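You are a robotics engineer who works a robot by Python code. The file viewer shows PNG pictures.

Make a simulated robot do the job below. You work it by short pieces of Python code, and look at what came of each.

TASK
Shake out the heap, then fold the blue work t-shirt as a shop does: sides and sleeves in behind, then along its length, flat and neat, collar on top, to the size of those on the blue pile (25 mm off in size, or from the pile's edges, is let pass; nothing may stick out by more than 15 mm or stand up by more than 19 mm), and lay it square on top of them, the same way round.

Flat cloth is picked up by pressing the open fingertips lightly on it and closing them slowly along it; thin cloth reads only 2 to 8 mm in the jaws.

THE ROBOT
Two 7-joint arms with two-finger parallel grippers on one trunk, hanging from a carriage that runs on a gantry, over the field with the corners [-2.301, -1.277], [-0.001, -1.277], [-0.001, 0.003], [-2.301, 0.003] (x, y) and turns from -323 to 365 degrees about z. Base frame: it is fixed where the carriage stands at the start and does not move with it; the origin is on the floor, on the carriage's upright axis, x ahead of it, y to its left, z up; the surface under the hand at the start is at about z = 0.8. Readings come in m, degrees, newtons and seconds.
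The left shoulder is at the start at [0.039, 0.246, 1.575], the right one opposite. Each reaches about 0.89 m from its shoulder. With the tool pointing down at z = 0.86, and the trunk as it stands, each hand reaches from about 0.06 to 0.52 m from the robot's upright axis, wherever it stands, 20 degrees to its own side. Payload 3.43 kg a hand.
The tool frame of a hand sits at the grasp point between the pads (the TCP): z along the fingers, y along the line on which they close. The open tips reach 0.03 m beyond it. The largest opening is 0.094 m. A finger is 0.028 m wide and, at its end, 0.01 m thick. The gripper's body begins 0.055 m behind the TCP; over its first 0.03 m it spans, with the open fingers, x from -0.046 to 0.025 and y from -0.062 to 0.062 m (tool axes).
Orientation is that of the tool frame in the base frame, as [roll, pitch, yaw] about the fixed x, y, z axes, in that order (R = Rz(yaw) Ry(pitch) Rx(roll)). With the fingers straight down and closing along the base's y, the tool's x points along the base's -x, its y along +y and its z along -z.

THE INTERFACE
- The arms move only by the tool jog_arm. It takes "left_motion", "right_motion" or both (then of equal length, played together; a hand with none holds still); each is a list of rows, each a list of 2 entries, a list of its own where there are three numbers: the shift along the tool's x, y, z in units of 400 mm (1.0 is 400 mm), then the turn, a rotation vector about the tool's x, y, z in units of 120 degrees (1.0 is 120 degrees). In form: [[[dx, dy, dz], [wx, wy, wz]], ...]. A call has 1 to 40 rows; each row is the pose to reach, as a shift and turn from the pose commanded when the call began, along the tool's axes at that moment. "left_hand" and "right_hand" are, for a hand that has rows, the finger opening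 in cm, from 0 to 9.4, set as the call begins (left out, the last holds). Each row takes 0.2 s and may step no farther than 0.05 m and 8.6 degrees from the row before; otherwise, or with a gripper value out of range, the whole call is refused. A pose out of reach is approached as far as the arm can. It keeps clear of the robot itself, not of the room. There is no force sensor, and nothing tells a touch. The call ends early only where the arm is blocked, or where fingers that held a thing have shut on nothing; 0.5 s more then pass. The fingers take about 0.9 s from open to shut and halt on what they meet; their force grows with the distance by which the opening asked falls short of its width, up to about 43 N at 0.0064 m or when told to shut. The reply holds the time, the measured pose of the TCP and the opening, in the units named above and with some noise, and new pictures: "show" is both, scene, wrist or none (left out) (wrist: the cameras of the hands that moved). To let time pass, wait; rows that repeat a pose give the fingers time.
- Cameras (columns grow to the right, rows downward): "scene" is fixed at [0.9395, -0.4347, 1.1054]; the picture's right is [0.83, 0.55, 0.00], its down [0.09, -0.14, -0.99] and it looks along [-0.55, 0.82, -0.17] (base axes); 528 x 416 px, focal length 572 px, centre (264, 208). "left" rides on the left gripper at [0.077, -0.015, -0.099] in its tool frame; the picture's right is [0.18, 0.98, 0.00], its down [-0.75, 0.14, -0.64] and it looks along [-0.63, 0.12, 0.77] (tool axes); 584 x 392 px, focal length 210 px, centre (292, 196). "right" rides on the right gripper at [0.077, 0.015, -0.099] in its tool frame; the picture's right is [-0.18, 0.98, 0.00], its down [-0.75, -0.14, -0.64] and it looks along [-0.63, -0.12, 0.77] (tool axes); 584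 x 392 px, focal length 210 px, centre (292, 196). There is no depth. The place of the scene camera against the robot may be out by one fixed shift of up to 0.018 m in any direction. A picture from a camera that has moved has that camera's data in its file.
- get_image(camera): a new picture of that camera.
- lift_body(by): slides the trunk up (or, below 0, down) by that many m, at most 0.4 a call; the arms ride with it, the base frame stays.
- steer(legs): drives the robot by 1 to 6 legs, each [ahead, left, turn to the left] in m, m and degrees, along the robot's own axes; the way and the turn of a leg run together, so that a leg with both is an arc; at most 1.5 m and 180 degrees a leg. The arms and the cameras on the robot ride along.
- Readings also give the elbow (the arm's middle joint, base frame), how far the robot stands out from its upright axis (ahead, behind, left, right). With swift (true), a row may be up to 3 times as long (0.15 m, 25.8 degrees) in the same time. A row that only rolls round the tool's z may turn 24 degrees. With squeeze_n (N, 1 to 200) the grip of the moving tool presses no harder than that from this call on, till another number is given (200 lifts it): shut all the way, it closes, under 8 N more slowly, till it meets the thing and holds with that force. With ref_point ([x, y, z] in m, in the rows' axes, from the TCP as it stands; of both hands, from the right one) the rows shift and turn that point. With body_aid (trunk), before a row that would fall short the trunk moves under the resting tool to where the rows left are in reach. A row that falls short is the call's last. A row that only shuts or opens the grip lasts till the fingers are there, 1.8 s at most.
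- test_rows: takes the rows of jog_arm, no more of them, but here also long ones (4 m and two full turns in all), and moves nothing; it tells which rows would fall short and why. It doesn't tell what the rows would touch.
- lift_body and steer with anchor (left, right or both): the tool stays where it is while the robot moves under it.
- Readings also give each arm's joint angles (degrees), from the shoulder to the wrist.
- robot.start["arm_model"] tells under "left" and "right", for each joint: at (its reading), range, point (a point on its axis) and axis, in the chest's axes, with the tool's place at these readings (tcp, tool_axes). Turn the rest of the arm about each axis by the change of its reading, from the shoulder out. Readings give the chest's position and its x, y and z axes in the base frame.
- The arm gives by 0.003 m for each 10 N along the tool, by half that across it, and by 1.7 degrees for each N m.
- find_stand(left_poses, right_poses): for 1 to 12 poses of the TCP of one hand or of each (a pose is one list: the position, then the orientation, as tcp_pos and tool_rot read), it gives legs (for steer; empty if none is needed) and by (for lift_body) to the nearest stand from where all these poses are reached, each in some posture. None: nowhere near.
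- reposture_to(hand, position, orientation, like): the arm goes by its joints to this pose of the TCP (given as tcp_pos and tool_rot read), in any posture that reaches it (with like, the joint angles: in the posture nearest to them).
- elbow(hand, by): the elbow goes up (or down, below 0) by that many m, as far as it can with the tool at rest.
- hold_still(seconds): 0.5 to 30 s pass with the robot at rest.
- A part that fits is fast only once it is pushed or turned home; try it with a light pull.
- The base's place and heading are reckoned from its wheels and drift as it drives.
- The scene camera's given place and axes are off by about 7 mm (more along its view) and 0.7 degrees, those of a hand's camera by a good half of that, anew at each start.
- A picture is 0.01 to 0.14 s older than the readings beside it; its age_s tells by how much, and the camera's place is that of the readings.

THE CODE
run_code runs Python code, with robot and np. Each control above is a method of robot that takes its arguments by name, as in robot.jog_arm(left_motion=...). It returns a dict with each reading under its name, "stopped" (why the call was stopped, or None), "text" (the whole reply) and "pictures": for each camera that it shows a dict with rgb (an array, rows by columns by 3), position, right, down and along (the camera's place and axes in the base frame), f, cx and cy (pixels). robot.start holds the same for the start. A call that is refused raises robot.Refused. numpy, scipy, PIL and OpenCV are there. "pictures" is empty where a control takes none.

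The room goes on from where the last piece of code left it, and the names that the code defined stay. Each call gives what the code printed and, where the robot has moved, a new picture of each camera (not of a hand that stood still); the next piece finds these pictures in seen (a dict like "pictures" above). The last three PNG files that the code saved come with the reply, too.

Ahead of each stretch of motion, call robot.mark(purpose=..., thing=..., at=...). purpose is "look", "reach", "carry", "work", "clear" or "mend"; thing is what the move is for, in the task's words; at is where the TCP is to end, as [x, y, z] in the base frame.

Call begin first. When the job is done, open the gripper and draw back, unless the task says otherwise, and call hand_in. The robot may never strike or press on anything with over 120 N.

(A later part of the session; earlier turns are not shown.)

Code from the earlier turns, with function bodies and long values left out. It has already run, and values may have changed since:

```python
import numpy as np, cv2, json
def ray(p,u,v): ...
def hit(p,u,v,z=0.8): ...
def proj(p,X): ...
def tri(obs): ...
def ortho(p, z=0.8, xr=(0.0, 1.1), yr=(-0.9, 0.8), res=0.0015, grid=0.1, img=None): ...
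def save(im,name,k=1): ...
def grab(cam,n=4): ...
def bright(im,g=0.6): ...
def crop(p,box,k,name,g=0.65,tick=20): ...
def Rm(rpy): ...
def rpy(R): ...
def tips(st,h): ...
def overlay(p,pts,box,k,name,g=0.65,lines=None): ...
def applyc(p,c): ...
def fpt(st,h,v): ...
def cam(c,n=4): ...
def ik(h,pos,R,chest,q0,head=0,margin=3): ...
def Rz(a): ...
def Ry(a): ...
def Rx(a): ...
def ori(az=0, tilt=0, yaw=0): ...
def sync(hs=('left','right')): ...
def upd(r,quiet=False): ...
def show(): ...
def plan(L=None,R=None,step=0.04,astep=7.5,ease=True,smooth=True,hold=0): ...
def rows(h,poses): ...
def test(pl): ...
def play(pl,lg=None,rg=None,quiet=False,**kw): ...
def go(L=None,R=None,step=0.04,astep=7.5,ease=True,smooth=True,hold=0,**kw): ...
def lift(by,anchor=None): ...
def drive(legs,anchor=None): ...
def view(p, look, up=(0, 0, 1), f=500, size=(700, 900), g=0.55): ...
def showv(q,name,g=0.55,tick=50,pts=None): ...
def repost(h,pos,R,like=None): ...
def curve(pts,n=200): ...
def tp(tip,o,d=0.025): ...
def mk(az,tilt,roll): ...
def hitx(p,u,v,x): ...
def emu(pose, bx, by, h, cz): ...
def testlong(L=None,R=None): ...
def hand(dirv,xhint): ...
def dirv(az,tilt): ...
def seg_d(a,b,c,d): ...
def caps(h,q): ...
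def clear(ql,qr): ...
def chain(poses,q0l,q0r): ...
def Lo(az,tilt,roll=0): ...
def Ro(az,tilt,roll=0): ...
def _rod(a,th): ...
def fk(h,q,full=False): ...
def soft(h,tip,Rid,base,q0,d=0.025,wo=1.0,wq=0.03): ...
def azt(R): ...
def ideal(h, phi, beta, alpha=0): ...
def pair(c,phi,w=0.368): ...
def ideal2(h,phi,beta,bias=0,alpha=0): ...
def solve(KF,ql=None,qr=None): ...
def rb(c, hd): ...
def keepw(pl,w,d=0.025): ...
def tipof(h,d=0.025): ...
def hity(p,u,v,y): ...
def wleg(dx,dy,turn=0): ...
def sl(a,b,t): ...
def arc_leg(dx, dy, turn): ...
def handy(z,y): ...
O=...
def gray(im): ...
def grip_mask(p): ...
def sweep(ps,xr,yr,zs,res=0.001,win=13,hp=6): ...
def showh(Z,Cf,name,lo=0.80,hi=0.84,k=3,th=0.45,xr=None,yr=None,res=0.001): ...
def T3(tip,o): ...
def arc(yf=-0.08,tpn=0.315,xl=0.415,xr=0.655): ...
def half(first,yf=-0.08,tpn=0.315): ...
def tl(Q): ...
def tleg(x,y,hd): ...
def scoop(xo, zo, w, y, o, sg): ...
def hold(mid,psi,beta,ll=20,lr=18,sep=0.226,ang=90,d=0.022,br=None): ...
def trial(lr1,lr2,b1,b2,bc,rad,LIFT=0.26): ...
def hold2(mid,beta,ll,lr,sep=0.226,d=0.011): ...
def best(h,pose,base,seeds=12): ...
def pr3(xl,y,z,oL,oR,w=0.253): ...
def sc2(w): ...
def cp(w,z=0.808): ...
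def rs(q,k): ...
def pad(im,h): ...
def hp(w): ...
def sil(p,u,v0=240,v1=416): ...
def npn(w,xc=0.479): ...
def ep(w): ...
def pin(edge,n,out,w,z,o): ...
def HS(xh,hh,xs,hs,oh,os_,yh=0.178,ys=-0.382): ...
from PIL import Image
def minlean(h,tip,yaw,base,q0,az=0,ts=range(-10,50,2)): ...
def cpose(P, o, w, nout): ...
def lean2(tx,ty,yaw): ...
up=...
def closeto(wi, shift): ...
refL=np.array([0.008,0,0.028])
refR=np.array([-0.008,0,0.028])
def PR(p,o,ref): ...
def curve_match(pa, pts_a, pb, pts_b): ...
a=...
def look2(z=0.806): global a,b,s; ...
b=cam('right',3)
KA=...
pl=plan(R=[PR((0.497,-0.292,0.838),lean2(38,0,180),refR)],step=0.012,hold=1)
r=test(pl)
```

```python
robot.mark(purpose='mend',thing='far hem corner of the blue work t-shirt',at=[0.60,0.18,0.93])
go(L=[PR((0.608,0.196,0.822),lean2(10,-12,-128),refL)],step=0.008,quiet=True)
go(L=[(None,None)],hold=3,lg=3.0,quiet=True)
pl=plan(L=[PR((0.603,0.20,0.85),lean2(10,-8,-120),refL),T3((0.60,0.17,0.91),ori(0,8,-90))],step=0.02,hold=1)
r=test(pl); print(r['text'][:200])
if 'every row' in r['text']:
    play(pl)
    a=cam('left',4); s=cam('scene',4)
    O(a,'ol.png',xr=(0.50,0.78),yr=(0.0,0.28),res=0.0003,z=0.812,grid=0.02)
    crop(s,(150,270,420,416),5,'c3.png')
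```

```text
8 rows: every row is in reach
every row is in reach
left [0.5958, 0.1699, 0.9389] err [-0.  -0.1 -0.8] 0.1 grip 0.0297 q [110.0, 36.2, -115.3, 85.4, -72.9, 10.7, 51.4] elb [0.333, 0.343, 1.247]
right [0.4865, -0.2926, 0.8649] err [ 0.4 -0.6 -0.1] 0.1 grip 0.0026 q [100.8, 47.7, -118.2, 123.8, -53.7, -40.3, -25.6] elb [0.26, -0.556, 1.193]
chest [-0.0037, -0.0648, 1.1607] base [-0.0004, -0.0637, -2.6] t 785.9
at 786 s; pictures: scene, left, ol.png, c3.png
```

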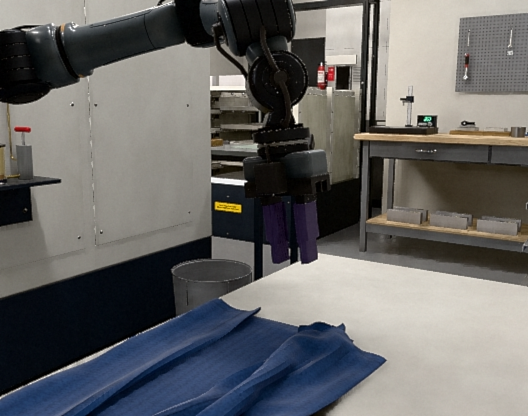

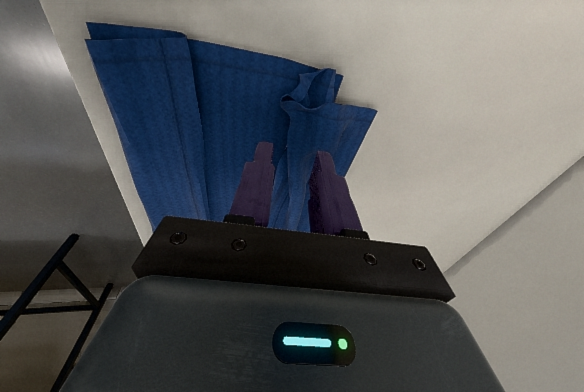

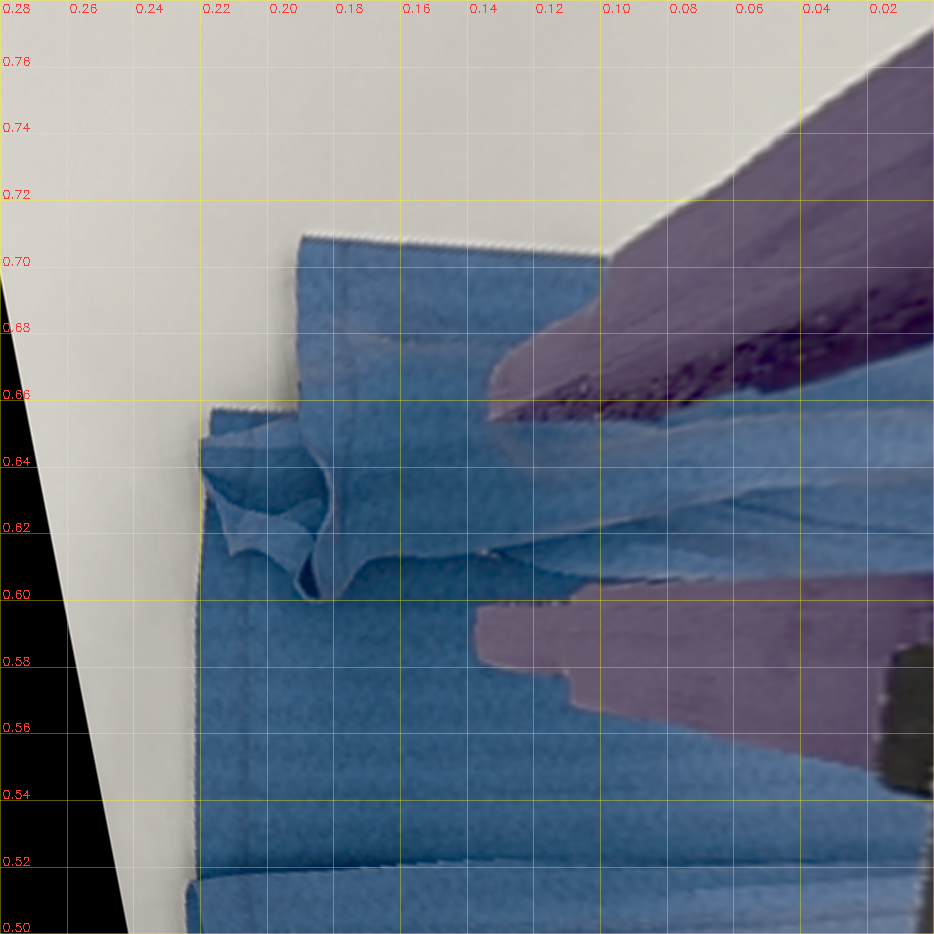

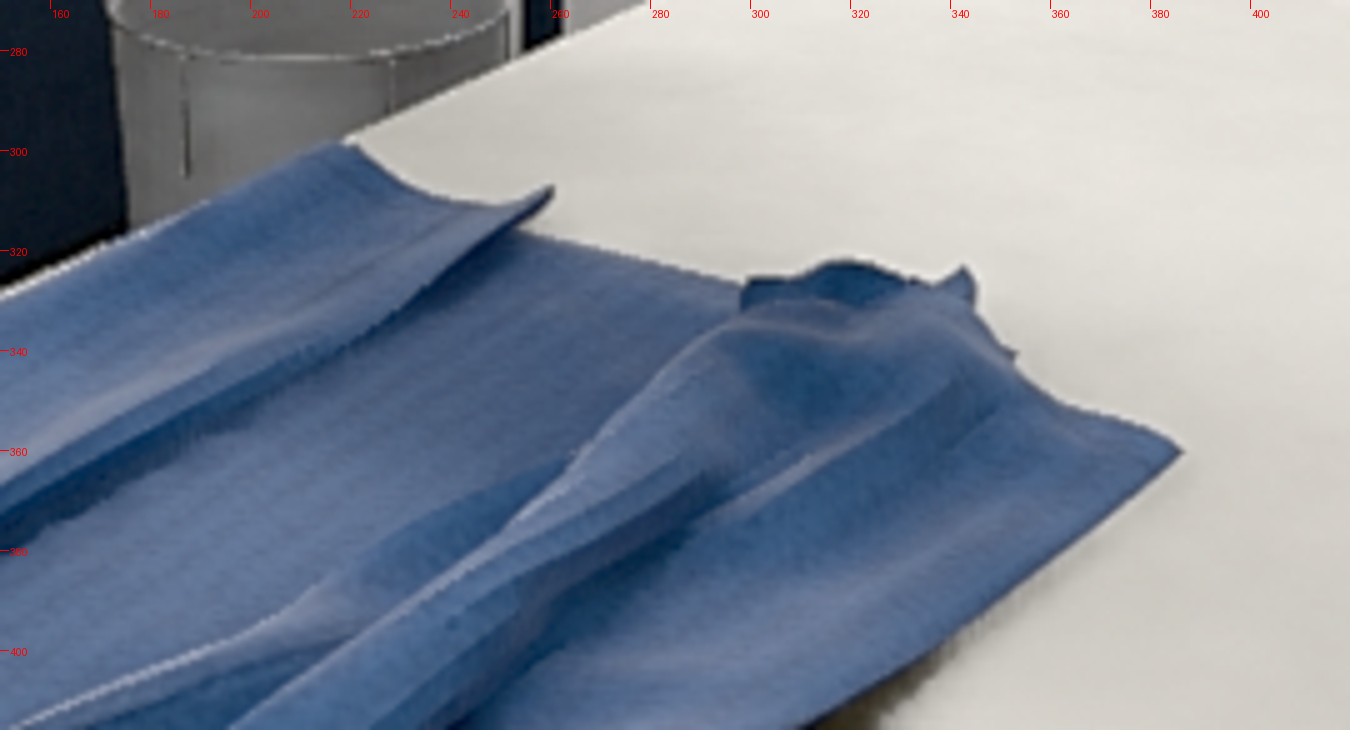

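```python
crop(a,(255,55,385,165),8,'c1.png'); crop(s,(270,305,370,365),11,'c3.png')
print(tri([(a,281,98),(s,298.5,327)]))
print(tri([(a,334,69),(s,343,323.5)]))
```

```text
(array([0.598, 0.188, 0.817]), [array([-1.3,  0.5]), array([1.1, 0. ])])
(array([0.643, 0.222, 0.82 ]), [array([ 0.1, -0. ]), array([-0.,  0.])])
at 786 s; pictures: c1.png, c3.png
```

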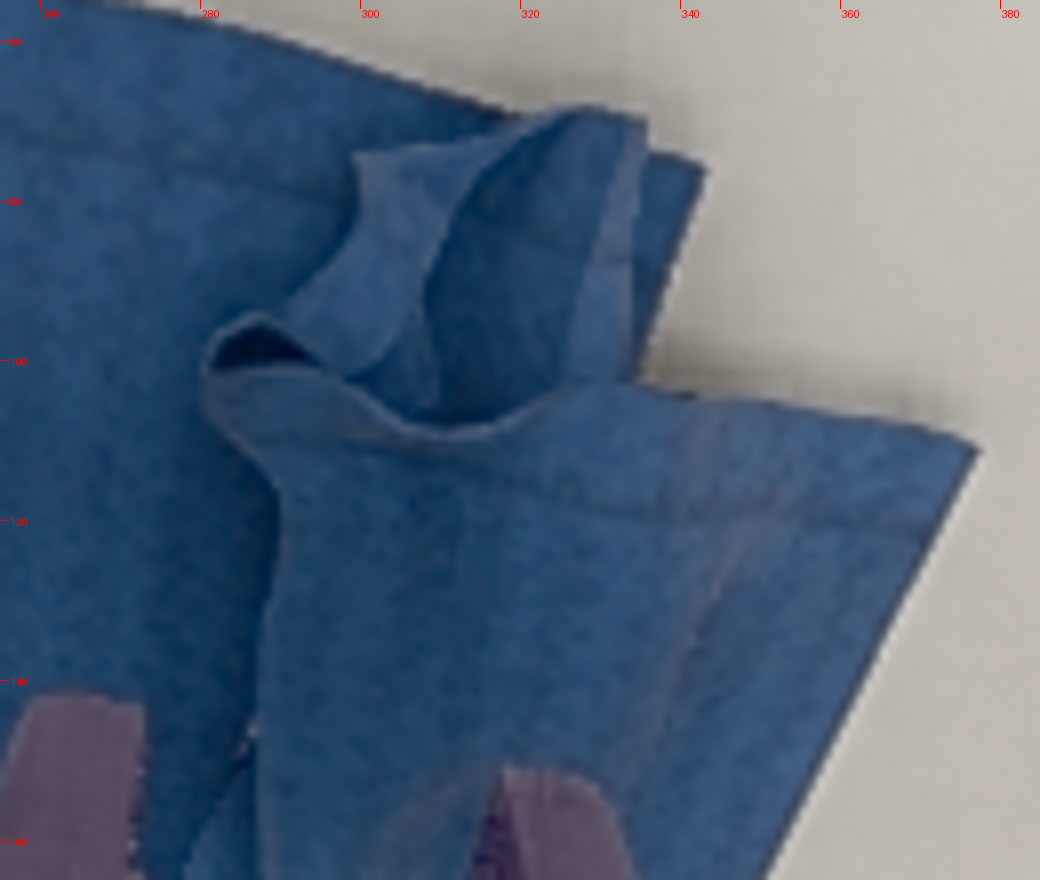

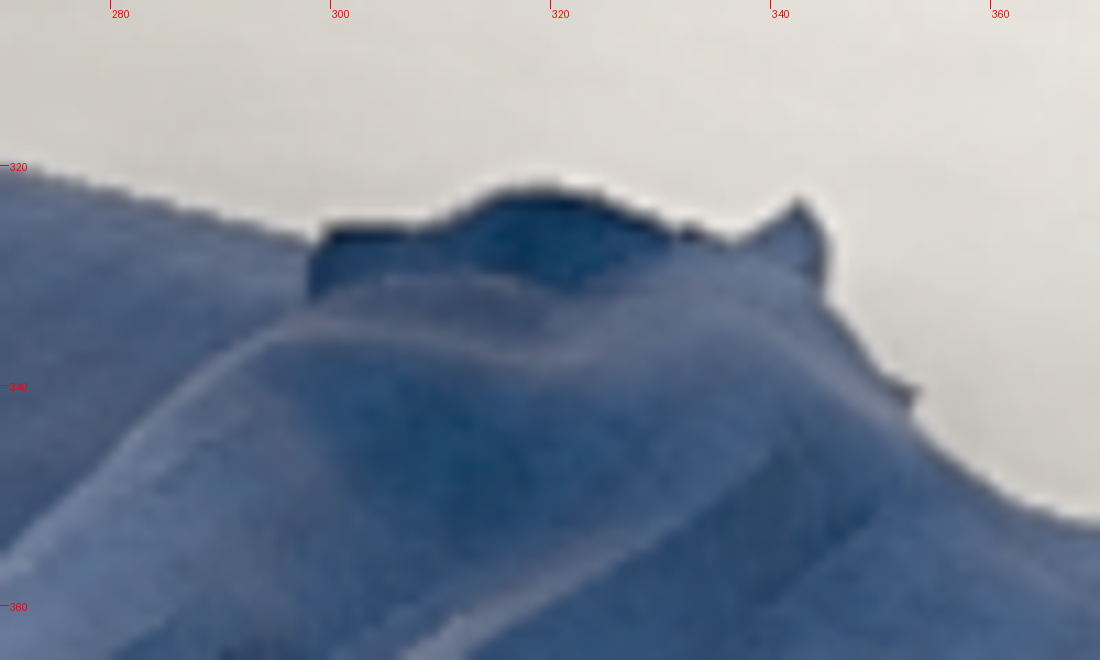

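```python
robot.mark(purpose='mend',thing='far hem corner of the blue work t-shirt',at=[0.605,0.176,0.84])
oC=ori(0,7,-90); nC=np.array([-1.,0,0])
gC=pin((0.599,0.176),nC,0.008,0.036,0.8068,oC)
go(L=[up(gC,(-0.002,0,0.03)),gC],step=0.025,hold=1,lg=3.6,quiet=True)
a=cam('left',3); crop(a,(220,70,380,220),6,'c1.png')
show()
```

```text
left [0.6048, 0.1761, 0.8385] err [-0.4  0.1 -0.3] 0.1 grip 0.0359 q [99.8, 33.9, -118.7, 79.1, -63.9, 7.2, 49.0] elb [0.35, 0.3309, 1.197]
right [0.4865, -0.2926, 0.8649] err [ 0.4 -0.6 -0.1] 0.0 grip 0.0026 q [100.8, 47.7, -118.2, 123.8, -53.7, -40.3, -25.6] elb [0.26, -0.556, 1.193]
chest [-0.0038, -0.0648, 1.161] base [-0.0004, -0.0637, -2.6] t 787.6
at 788 s; pictures: scene, left, c1.png
```

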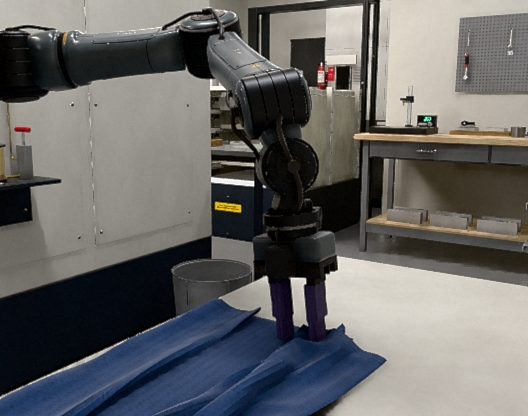

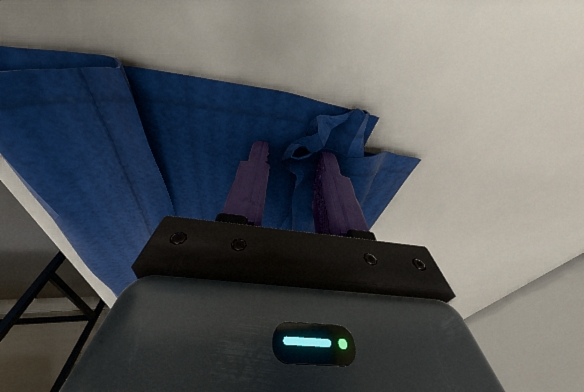

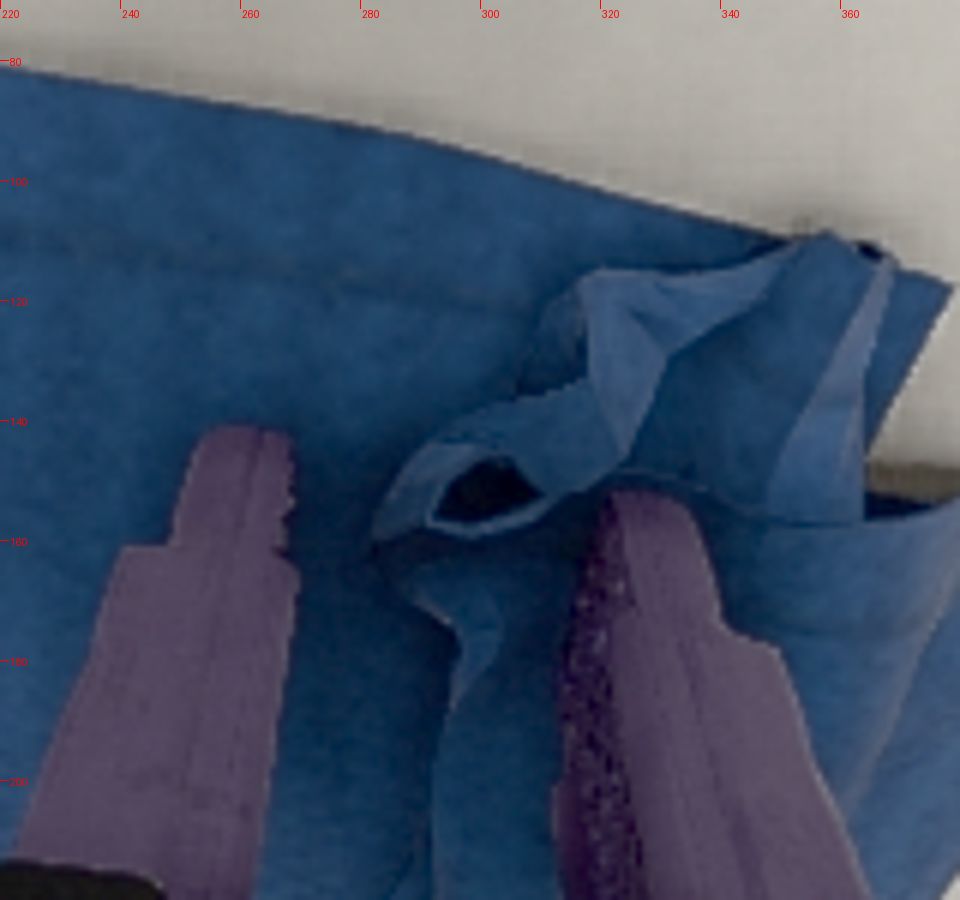

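```python
for wi,xo,hd_ in ((0.024,0.599,1),(0.012,0.607,1),(0.0,0.613,3)):
    r=go(L=[scoop(xo,0.8066,max(wi,0.003),0.176,oC,+1)],step=0.003,ease=False,hold=hd_,lg=wi*100,quiet=wi>0)
    if r.get('stopped'): break
a=cam('left',3); crop(a,(220,70,380,220),6,'c1.png')
rf=np.array([0,0,0.028]); rfR=np.array([-0.004,0,0.028])
L1=[PR((0.616,0.18,0.825),ori(0,7,-90),rf),PR((0.625,0.186,0.84),ori(0,8,-90),rf),PR((0.67,0.19,0.865),ori(0,10,-90),rf),PR((0.715,0.192,0.865),ori(0,14,-90),rf),PR((0.745,0.192,0.845),ori(0,18,-90),rf)]
R1=[PR((0.53,-0.295,0.88),lean2(32,0,205),rfR),PR((0.585,-0.298,0.93),lean2(24,0,240),rfR),PR((0.655,-0.302,0.98),lean2(20,0,270),rfR),PR((0.725,-0.305,0.985),lean2(24,0,280),rfR),PR((0.77,-0.305,0.955),lean2(28,0,280),rfR)]
print(test(plan(L=L1,R=R1,step=0.02))['text'][:400])
```

```text
left [0.6109, 0.1762, 0.8365] err [ 0.1  0.2 -0.1] 0.1 grip 0.0037 q [99.4, 33.2, -118.7, 77.4, -63.7, 7.4, 48.2] elb [0.352, 0.327, 1.195]
right [0.4867, -0.2927, 0.865] err [ 0.6 -0.7  0. ] 0.1 grip 0.0026 q [100.8, 47.7, -118.2, 123.8, -53.7, -40.3, -25.6] elb [0.26, -0.556, 1.193]
chest [-0.0037, -0.0648, 1.161] base [-0.0004, -0.0637, -2.6] t 790.5
20 rows: every row is in reach
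every row is in reach
at 791 s; pictures: scene, left, c1.png
```

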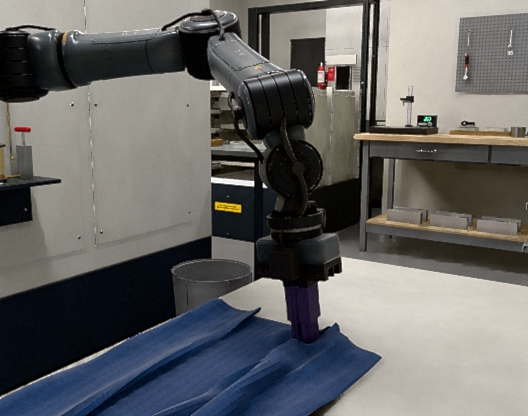

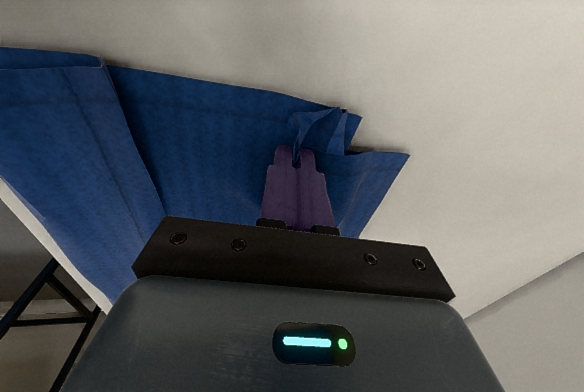

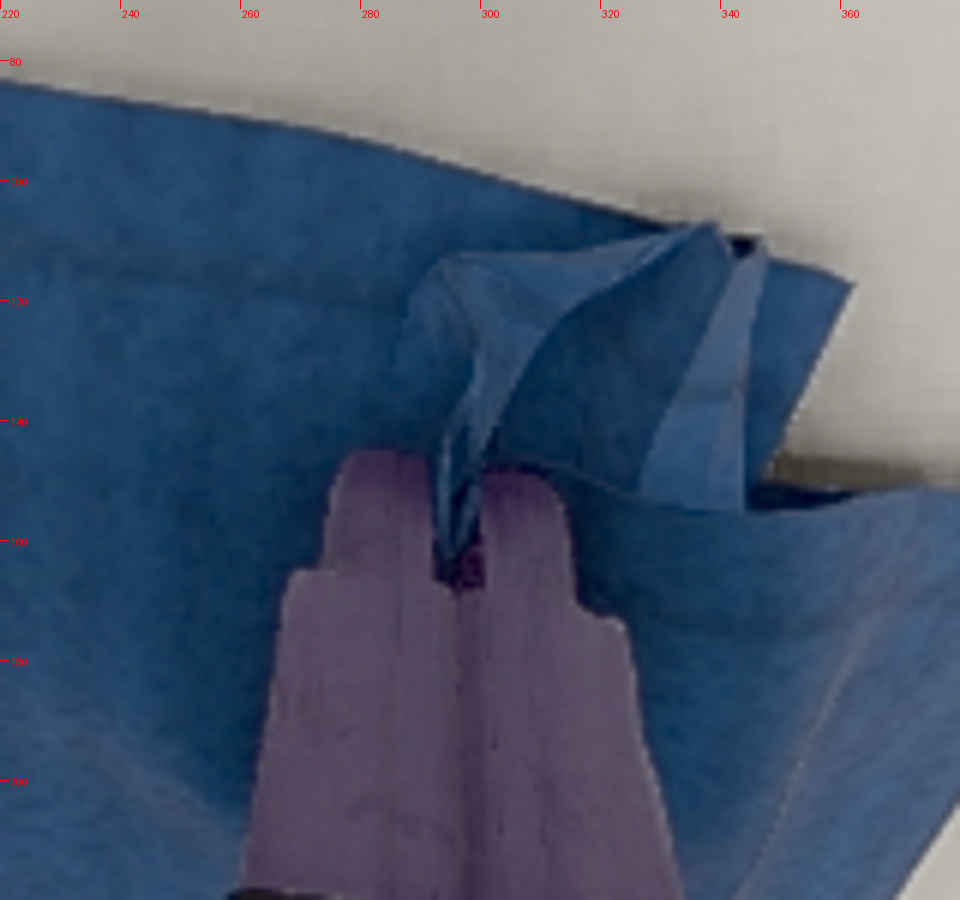

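```python
robot.mark(purpose='mend',thing='far side of the blue work t-shirt',at=[0.70,-0.305,1.02])
L1[3]=PR((0.70,0.191,0.868),ori(0,13,-90),rf); R1[3]=PR((0.705,-0.305,0.995),lean2(22,0,280),rfR)
go(L=L1[:4],R=R1[:4],step=0.02,hold=1)
def look3(z=0.806):
    global a,b,s
    a=cam('left',3); b=cam('right',3); s=cam('scene',3)
    crop(a,(60,0,480,260),2,'c1.png') if False else None
    Image.fromarray(np.vstack([bright(a['rgb'])[:260],bright(b['rgb'])[:260]]) if False else np.vstack([a['rgb'][:270],b['rgb'][:270]])).resize((1168,1080),Image.LANCZOS).point(lambda v:int(255*(v/255)**0.65)).save('w.png')
    crop(s,(100,150,480,416),3,'c3.png')
look3()
```

```text
left [0.6931, 0.1902, 0.8947] err [-0.6 -0.8 -0.6] 0.2 grip 0.0035 q [101.3, 25.7, -118.8, 57.6, -64.2, 13.7, 38.1] elb [0.367, 0.286, 1.209]
right [0.6936, -0.3011, 1.0207] err [-0.3 -0.  -0. ] 0.1 grip 0.0026 q [117.4, 17.6, -128.0, 64.1, -57.7, 20.3, -142.0] elb [0.322, -0.406, 1.296]
chest [-0.0041, -0.0649, 1.1611] base [-0.0004, -0.0637, -2.6] t 794.4
at 795 s; pictures: scene, right, left, w.png, c3.png
```

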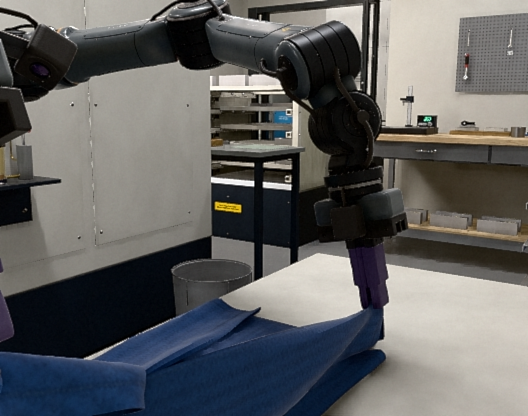

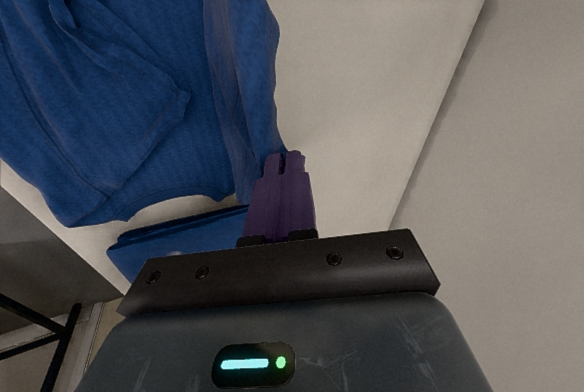

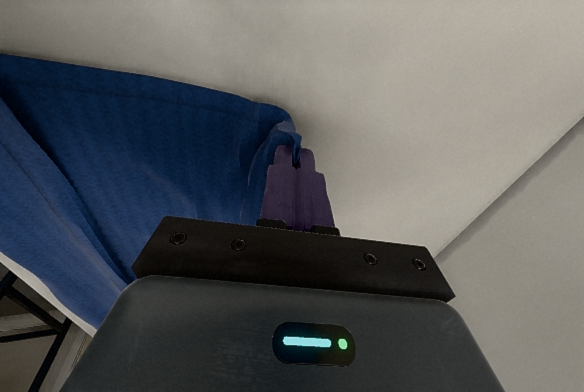

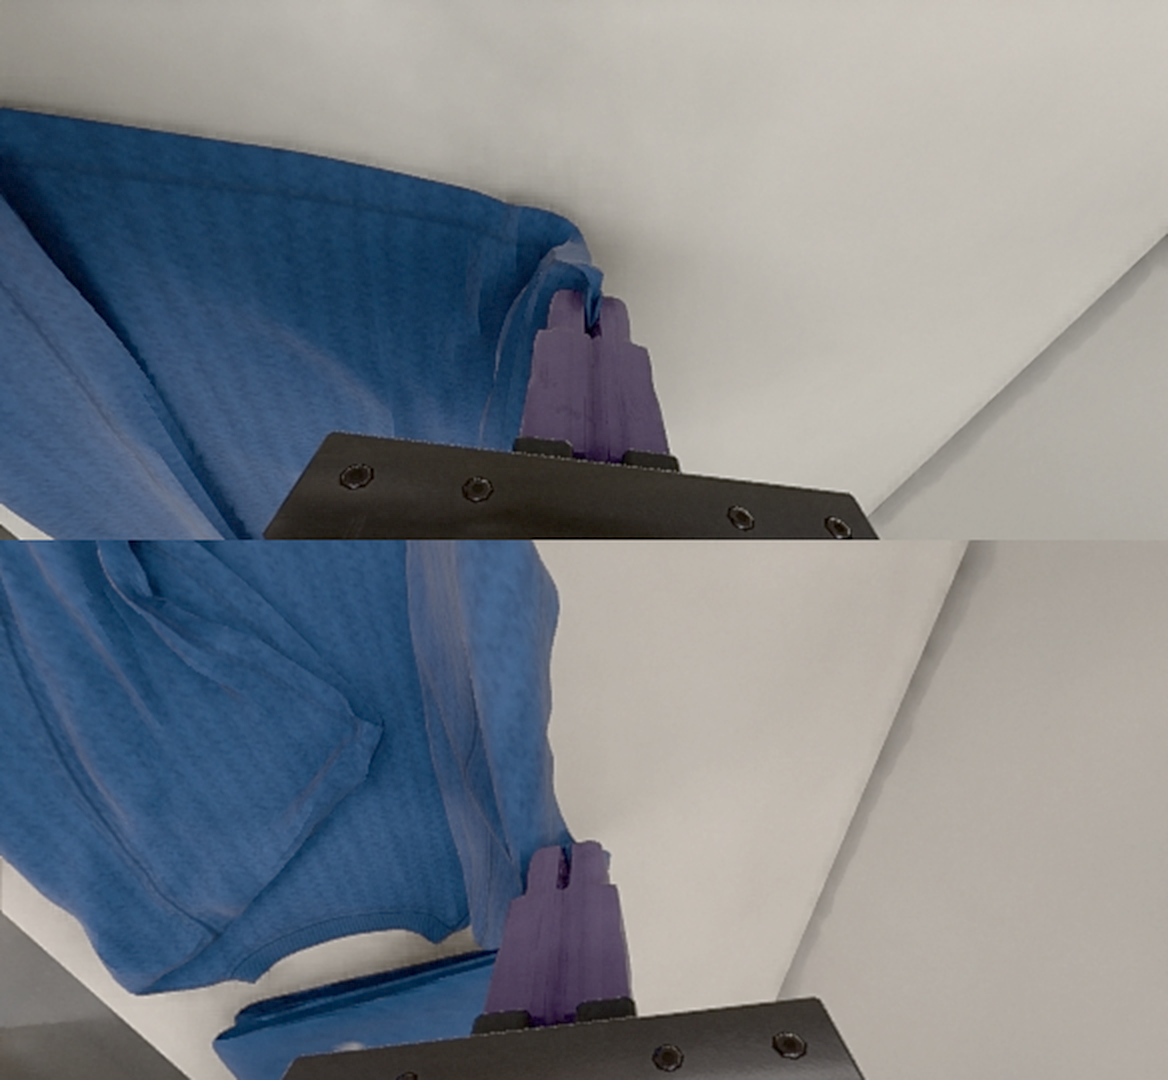

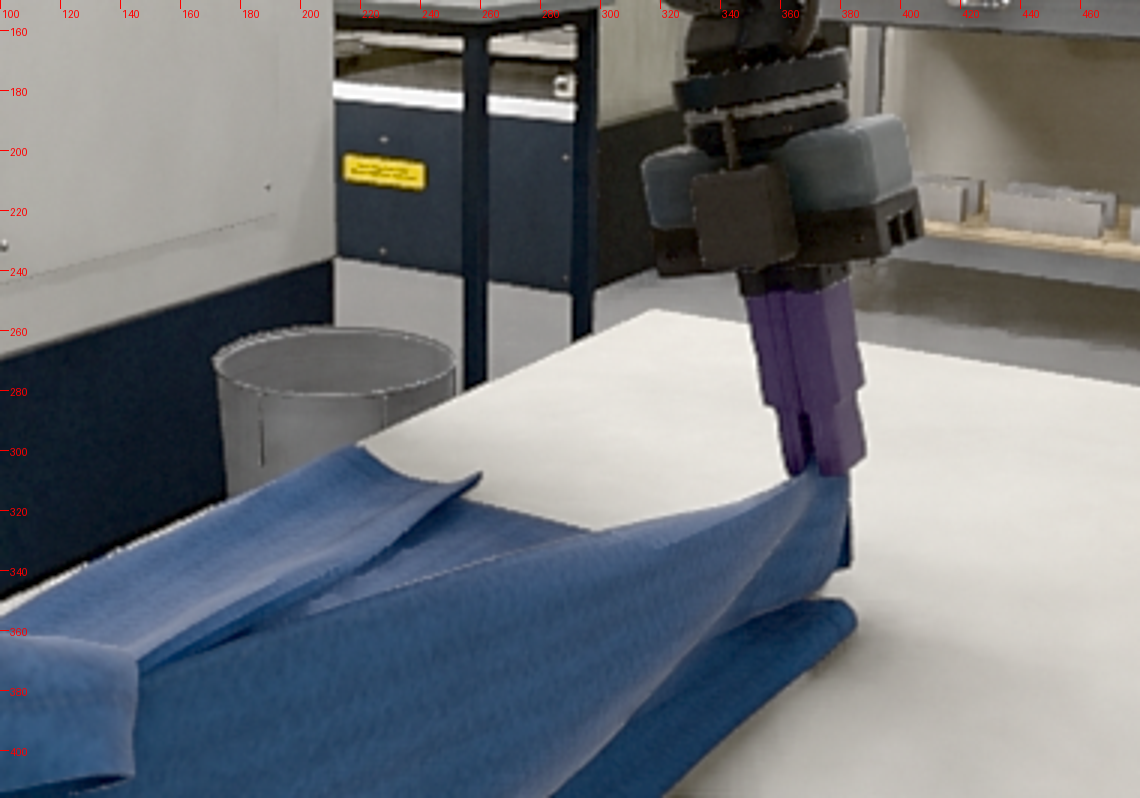

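```python
pl=plan(L=[PR((0.725,0.192,0.862),ori(0,15,-90),rf),PR((0.75,0.192,0.845),ori(0,19,-90),rf)],R=[PR((0.74,-0.305,0.985),lean2(25,0,280),rfR),PR((0.78,-0.305,0.95),lean2(28,0,280),rfR)],step=0.015,hold=1)
r=test(pl); print(r['text'][:200])
if 'every row' in r['text']:
    play(pl); look3()
    O(b,'or.png',xr=(0.40,0.85),yr=(-0.52,-0.10),res=0.0005,z=0.808,grid=0.02)
```

```text
8 rows: every row is in reach
every row is in reach
left [0.7404, 0.1915, 0.871] err [-0.5 -0.5 -0.5] 0.1 grip 0.0035 q [96.2, 20.8, -119.8, 45.8, -56.5, 12.9, 34.9] elb [0.378, 0.259, 1.181]
right [0.7663, -0.3018, 0.9738] err [ 0.1 -0.7 -0.6] 0.4 grip 0.0026 q [106.2, 8.4, -132.3, 42.1, -48.5, 22.7, -146.0] elb [0.354, -0.355, 1.235]
chest [-0.0039, -0.0648, 1.1611] base [-0.0004, -0.0637, -2.6] t 796.8
at 797 s; pictures: scene, right, left, w.png, c3.png, or.png
```

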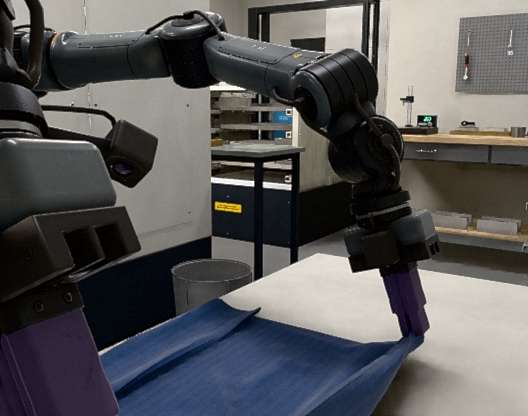

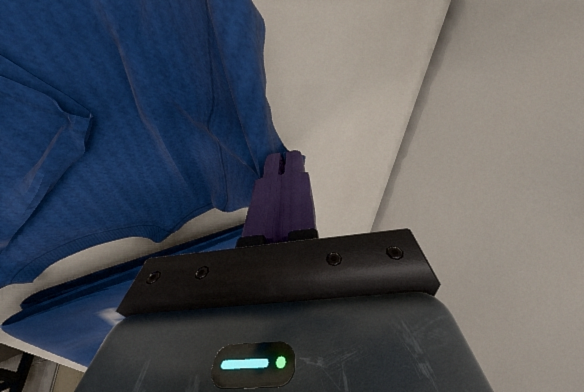

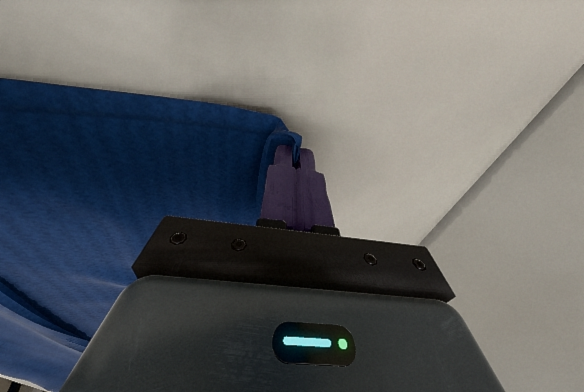

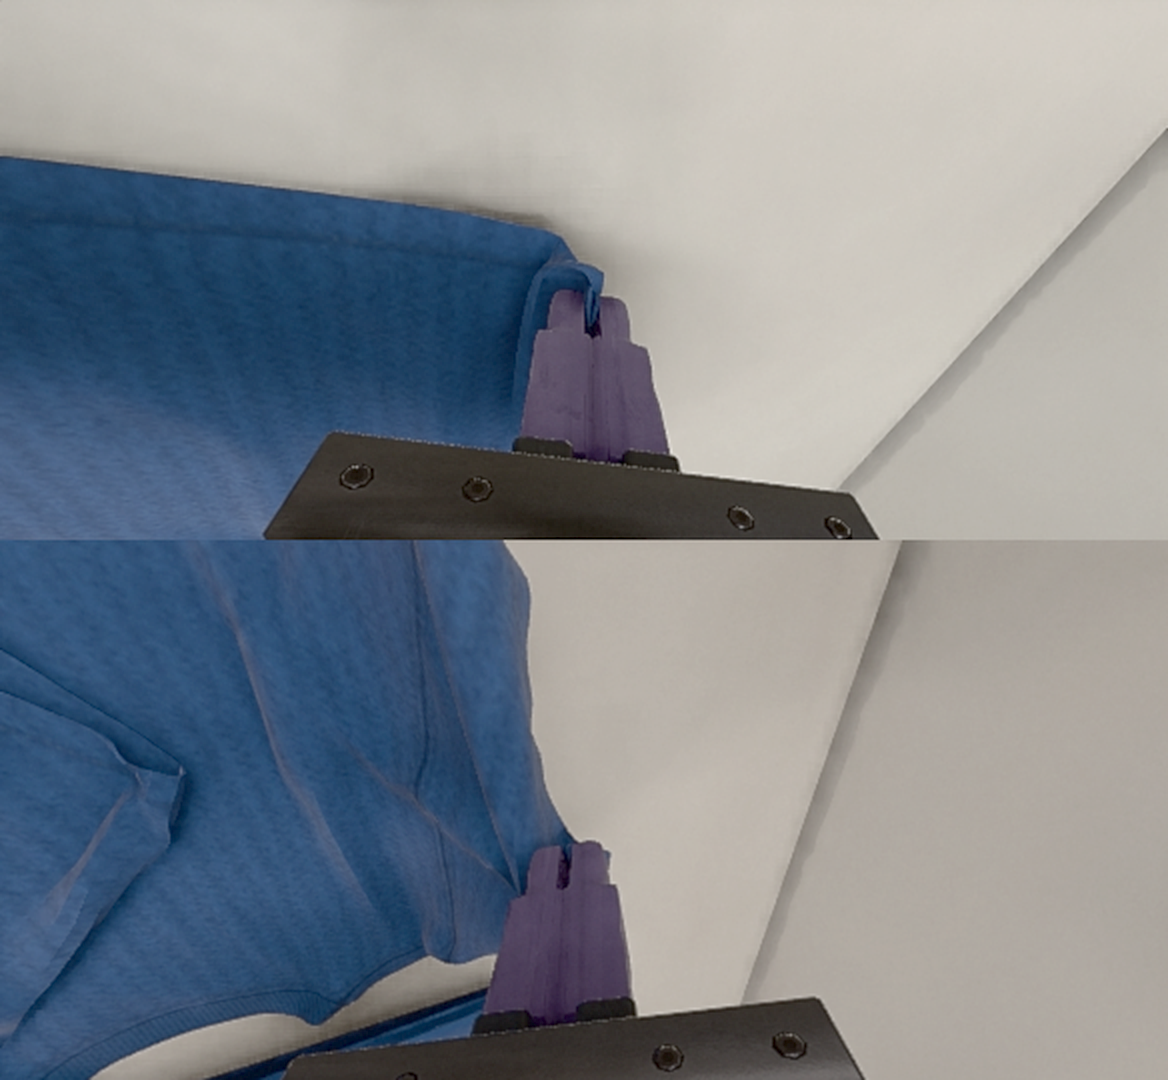

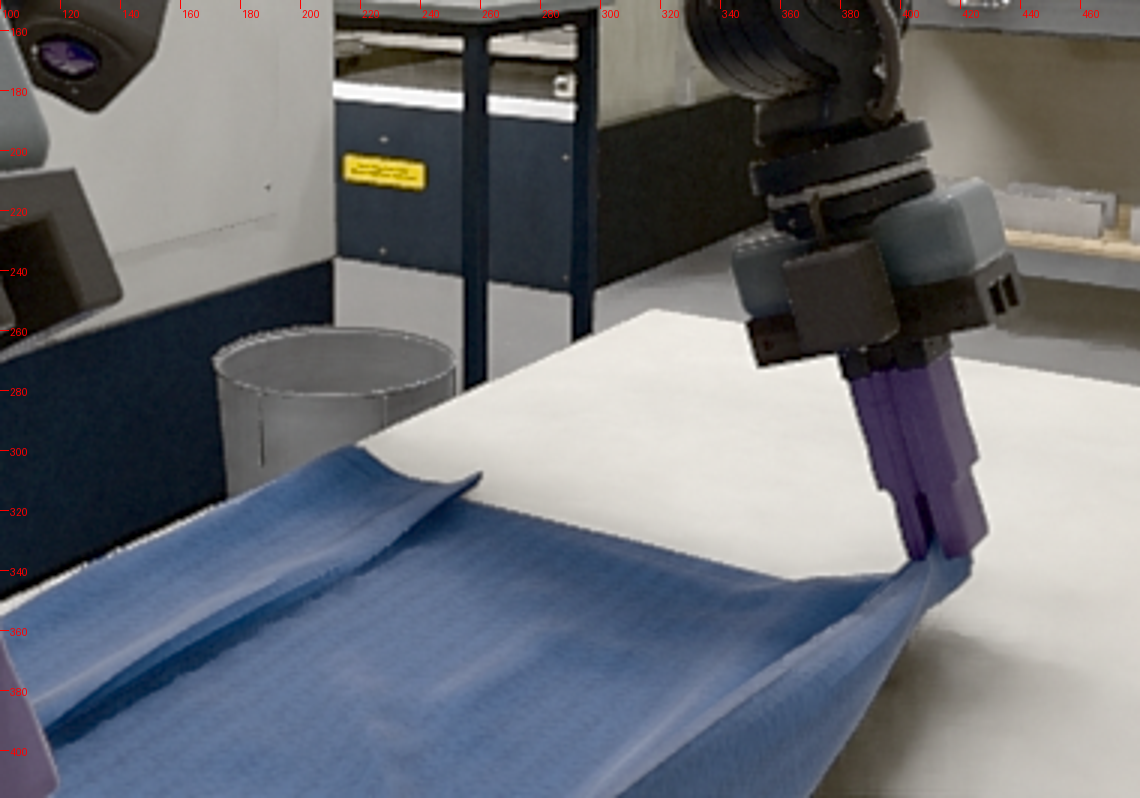

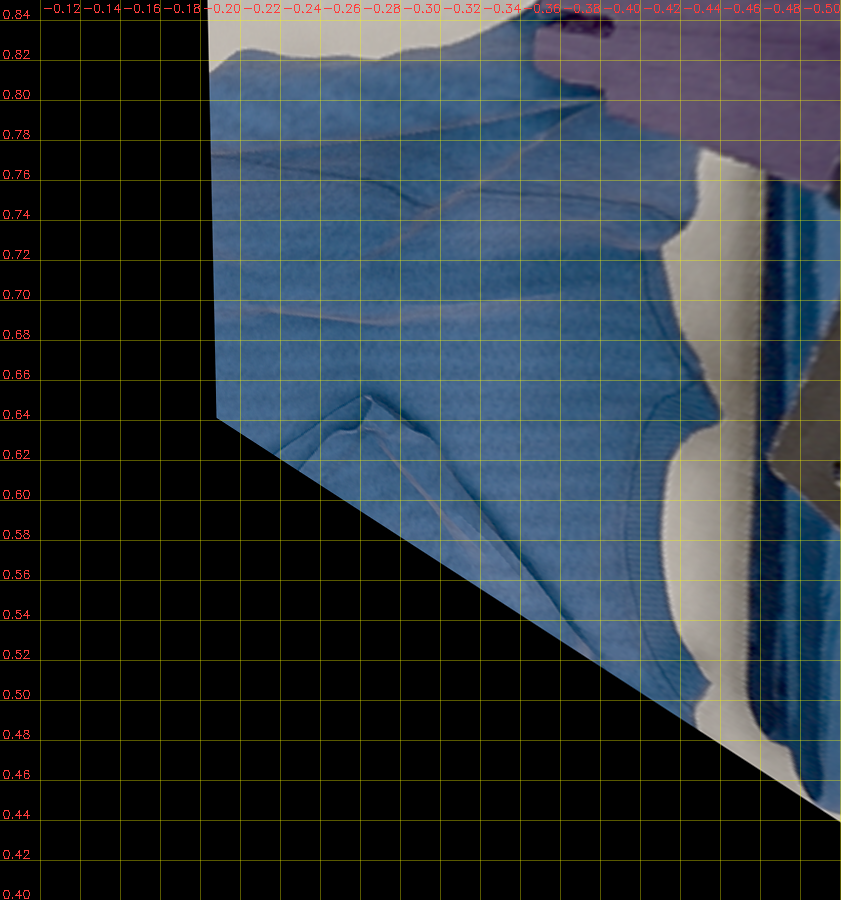

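```python
robot.mark(purpose='work',thing='far side of the blue work t-shirt',at=[0.66,-0.305,0.98])
pl=plan(L=[PR((0.71,0.193,0.854),ori(0,20,-90),rf),PR((0.662,0.194,0.853),ori(0,22,-90),rf)],R=[PR((0.72,-0.305,0.953),lean2(26,0,280),rfR),PR((0.655,-0.305,0.95),lean2(26,0,280),rfR)],step=0.015,hold=1)
r=test(pl); print(r['text'][:200])
if 'every row' in r['text']:
    play(pl); look3()
    O(b,'or.png',xr=(0.40,0.85),yr=(-0.52,-0.10),res=0.0005,z=0.808,grid=0.02)
```

```text
11 rows: every row is in reach
every row is in reach
left [0.6513, 0.1939, 0.8782] err [-0.2 -0.1 -0.8] 0.3 grip 0.0035 q [102.6, 39.2, -117.3, 83.0, -56.8, -3.9, 47.3] elb [0.333, 0.358, 1.208]
right [0.6422, -0.3017, 0.9748] err [ 0.1 -0.6 -0.1] 0.3 grip 0.0026 q [117.7, 28.2, -126.0, 86.2, -54.0, 4.0, -133.7] elb [0.301, -0.464, 1.289]
chest [-0.0038, -0.065, 1.1606] base [-0.0004, -0.0637, -2.6] t 799.6
at 800 s; pictures: scene, right, left, w.png, c3.png, or.png
```

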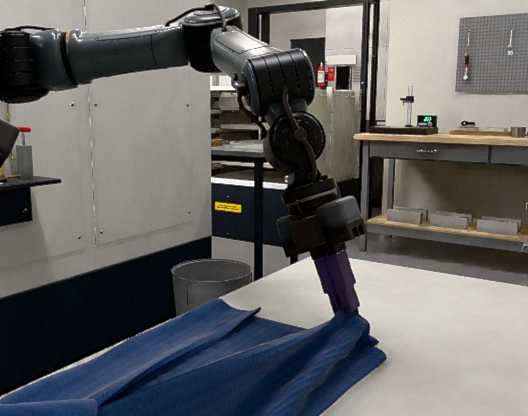

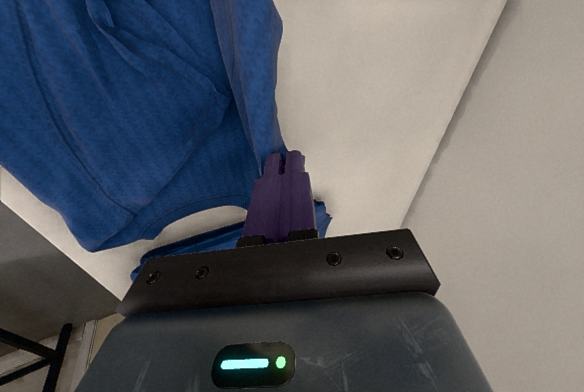

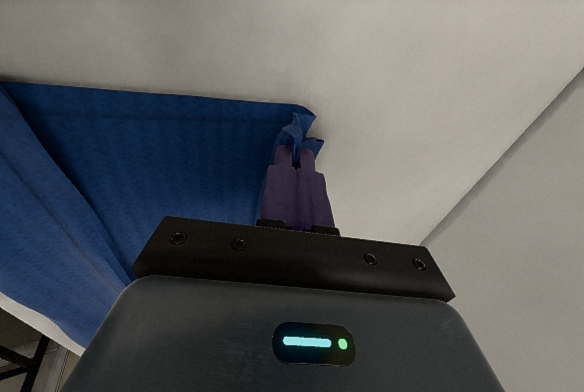

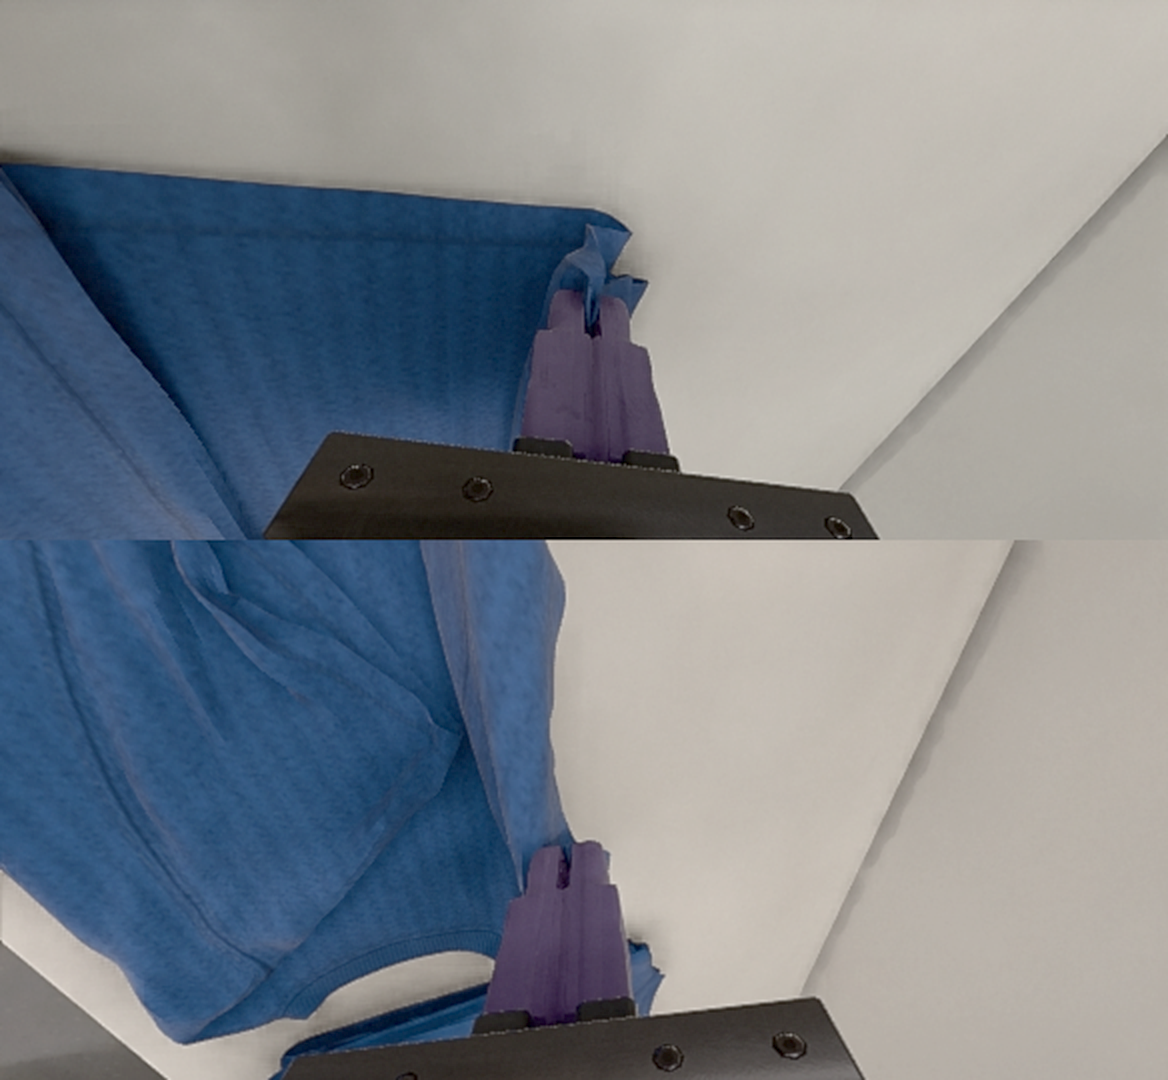

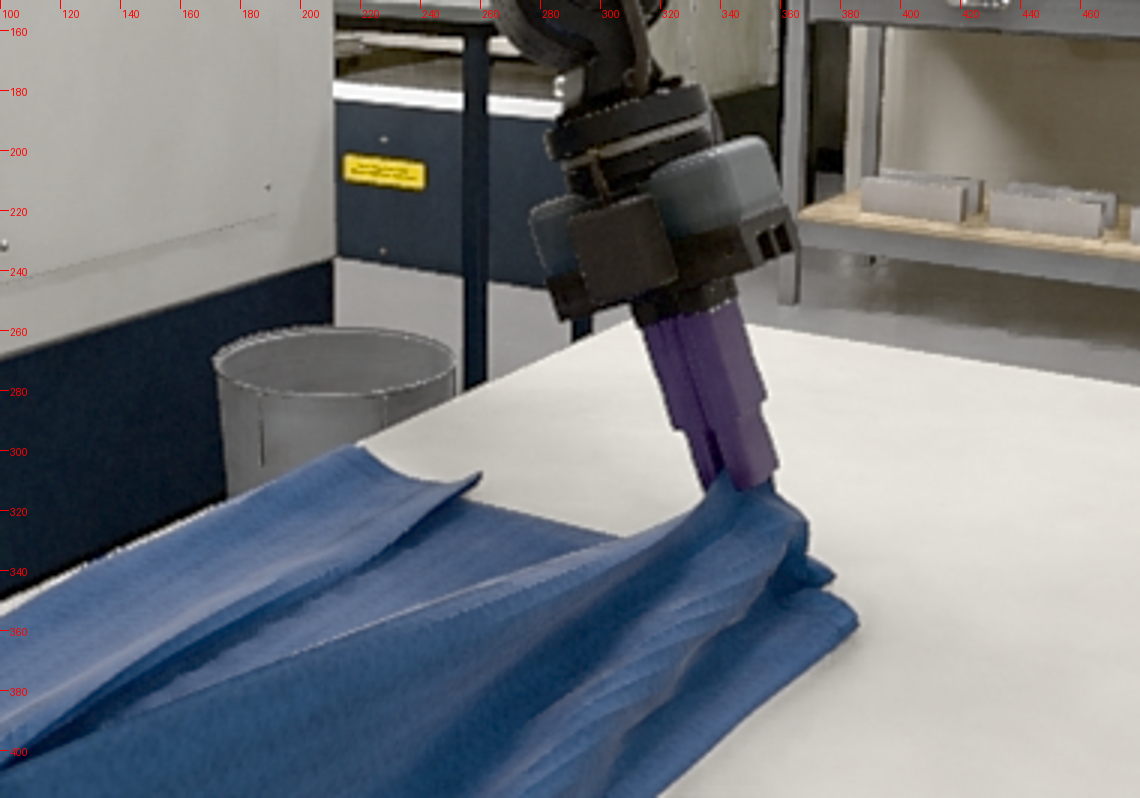

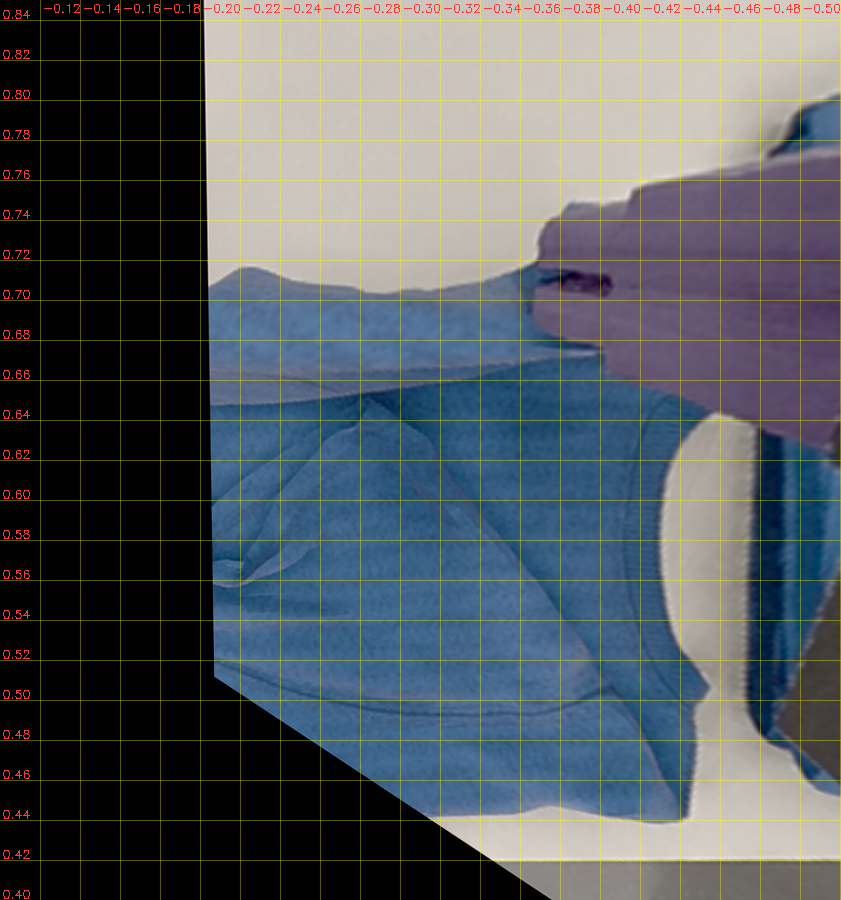

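```python
pl=plan(L=[PR((0.63,0.195,0.84),ori(0,24,-90),rf),PR((0.612,0.196,0.826),ori(0,24,-90),rf)],R=[PR((0.61,-0.304,0.915),lean2(26,0,280),rfR),PR((0.562,-0.302,0.872),lean2(26,0,280),rfR)],step=0.015,hold=1)
r=test(pl); print(r['text'][:200])
if 'every row' in r['text']:
    play(pl); look3()
    O(b,'or.png',xr=(0.40,0.85),yr=(-0.52,-0.10),res=0.0005,z=0.81,grid=0.02)
```

```text
11 rows: every row is in reach
every row is in reach
left [0.5996, 0.196, 0.851] err [-1.   0.  -0.6] 0.1 grip 0.0035 q [102.2, 45.9, -119.5, 97.0, -53.8, -13.3, 51.8] elb [0.311, 0.391, 1.2]
right [0.5488, -0.2982, 0.8967] err [-0.3 -0.1 -0.2] 0.3 grip 0.0026 q [112.8, 37.6, -125.3, 107.4, -53.6, -12.7, -126.2] elb [0.284, -0.512, 1.254]
chest [-0.0039, -0.0648, 1.1607] base [-0.0004, -0.0637, -2.6] t 802.8
at 803 s; pictures: scene, right, left, w.png, c3.png, or.png
```

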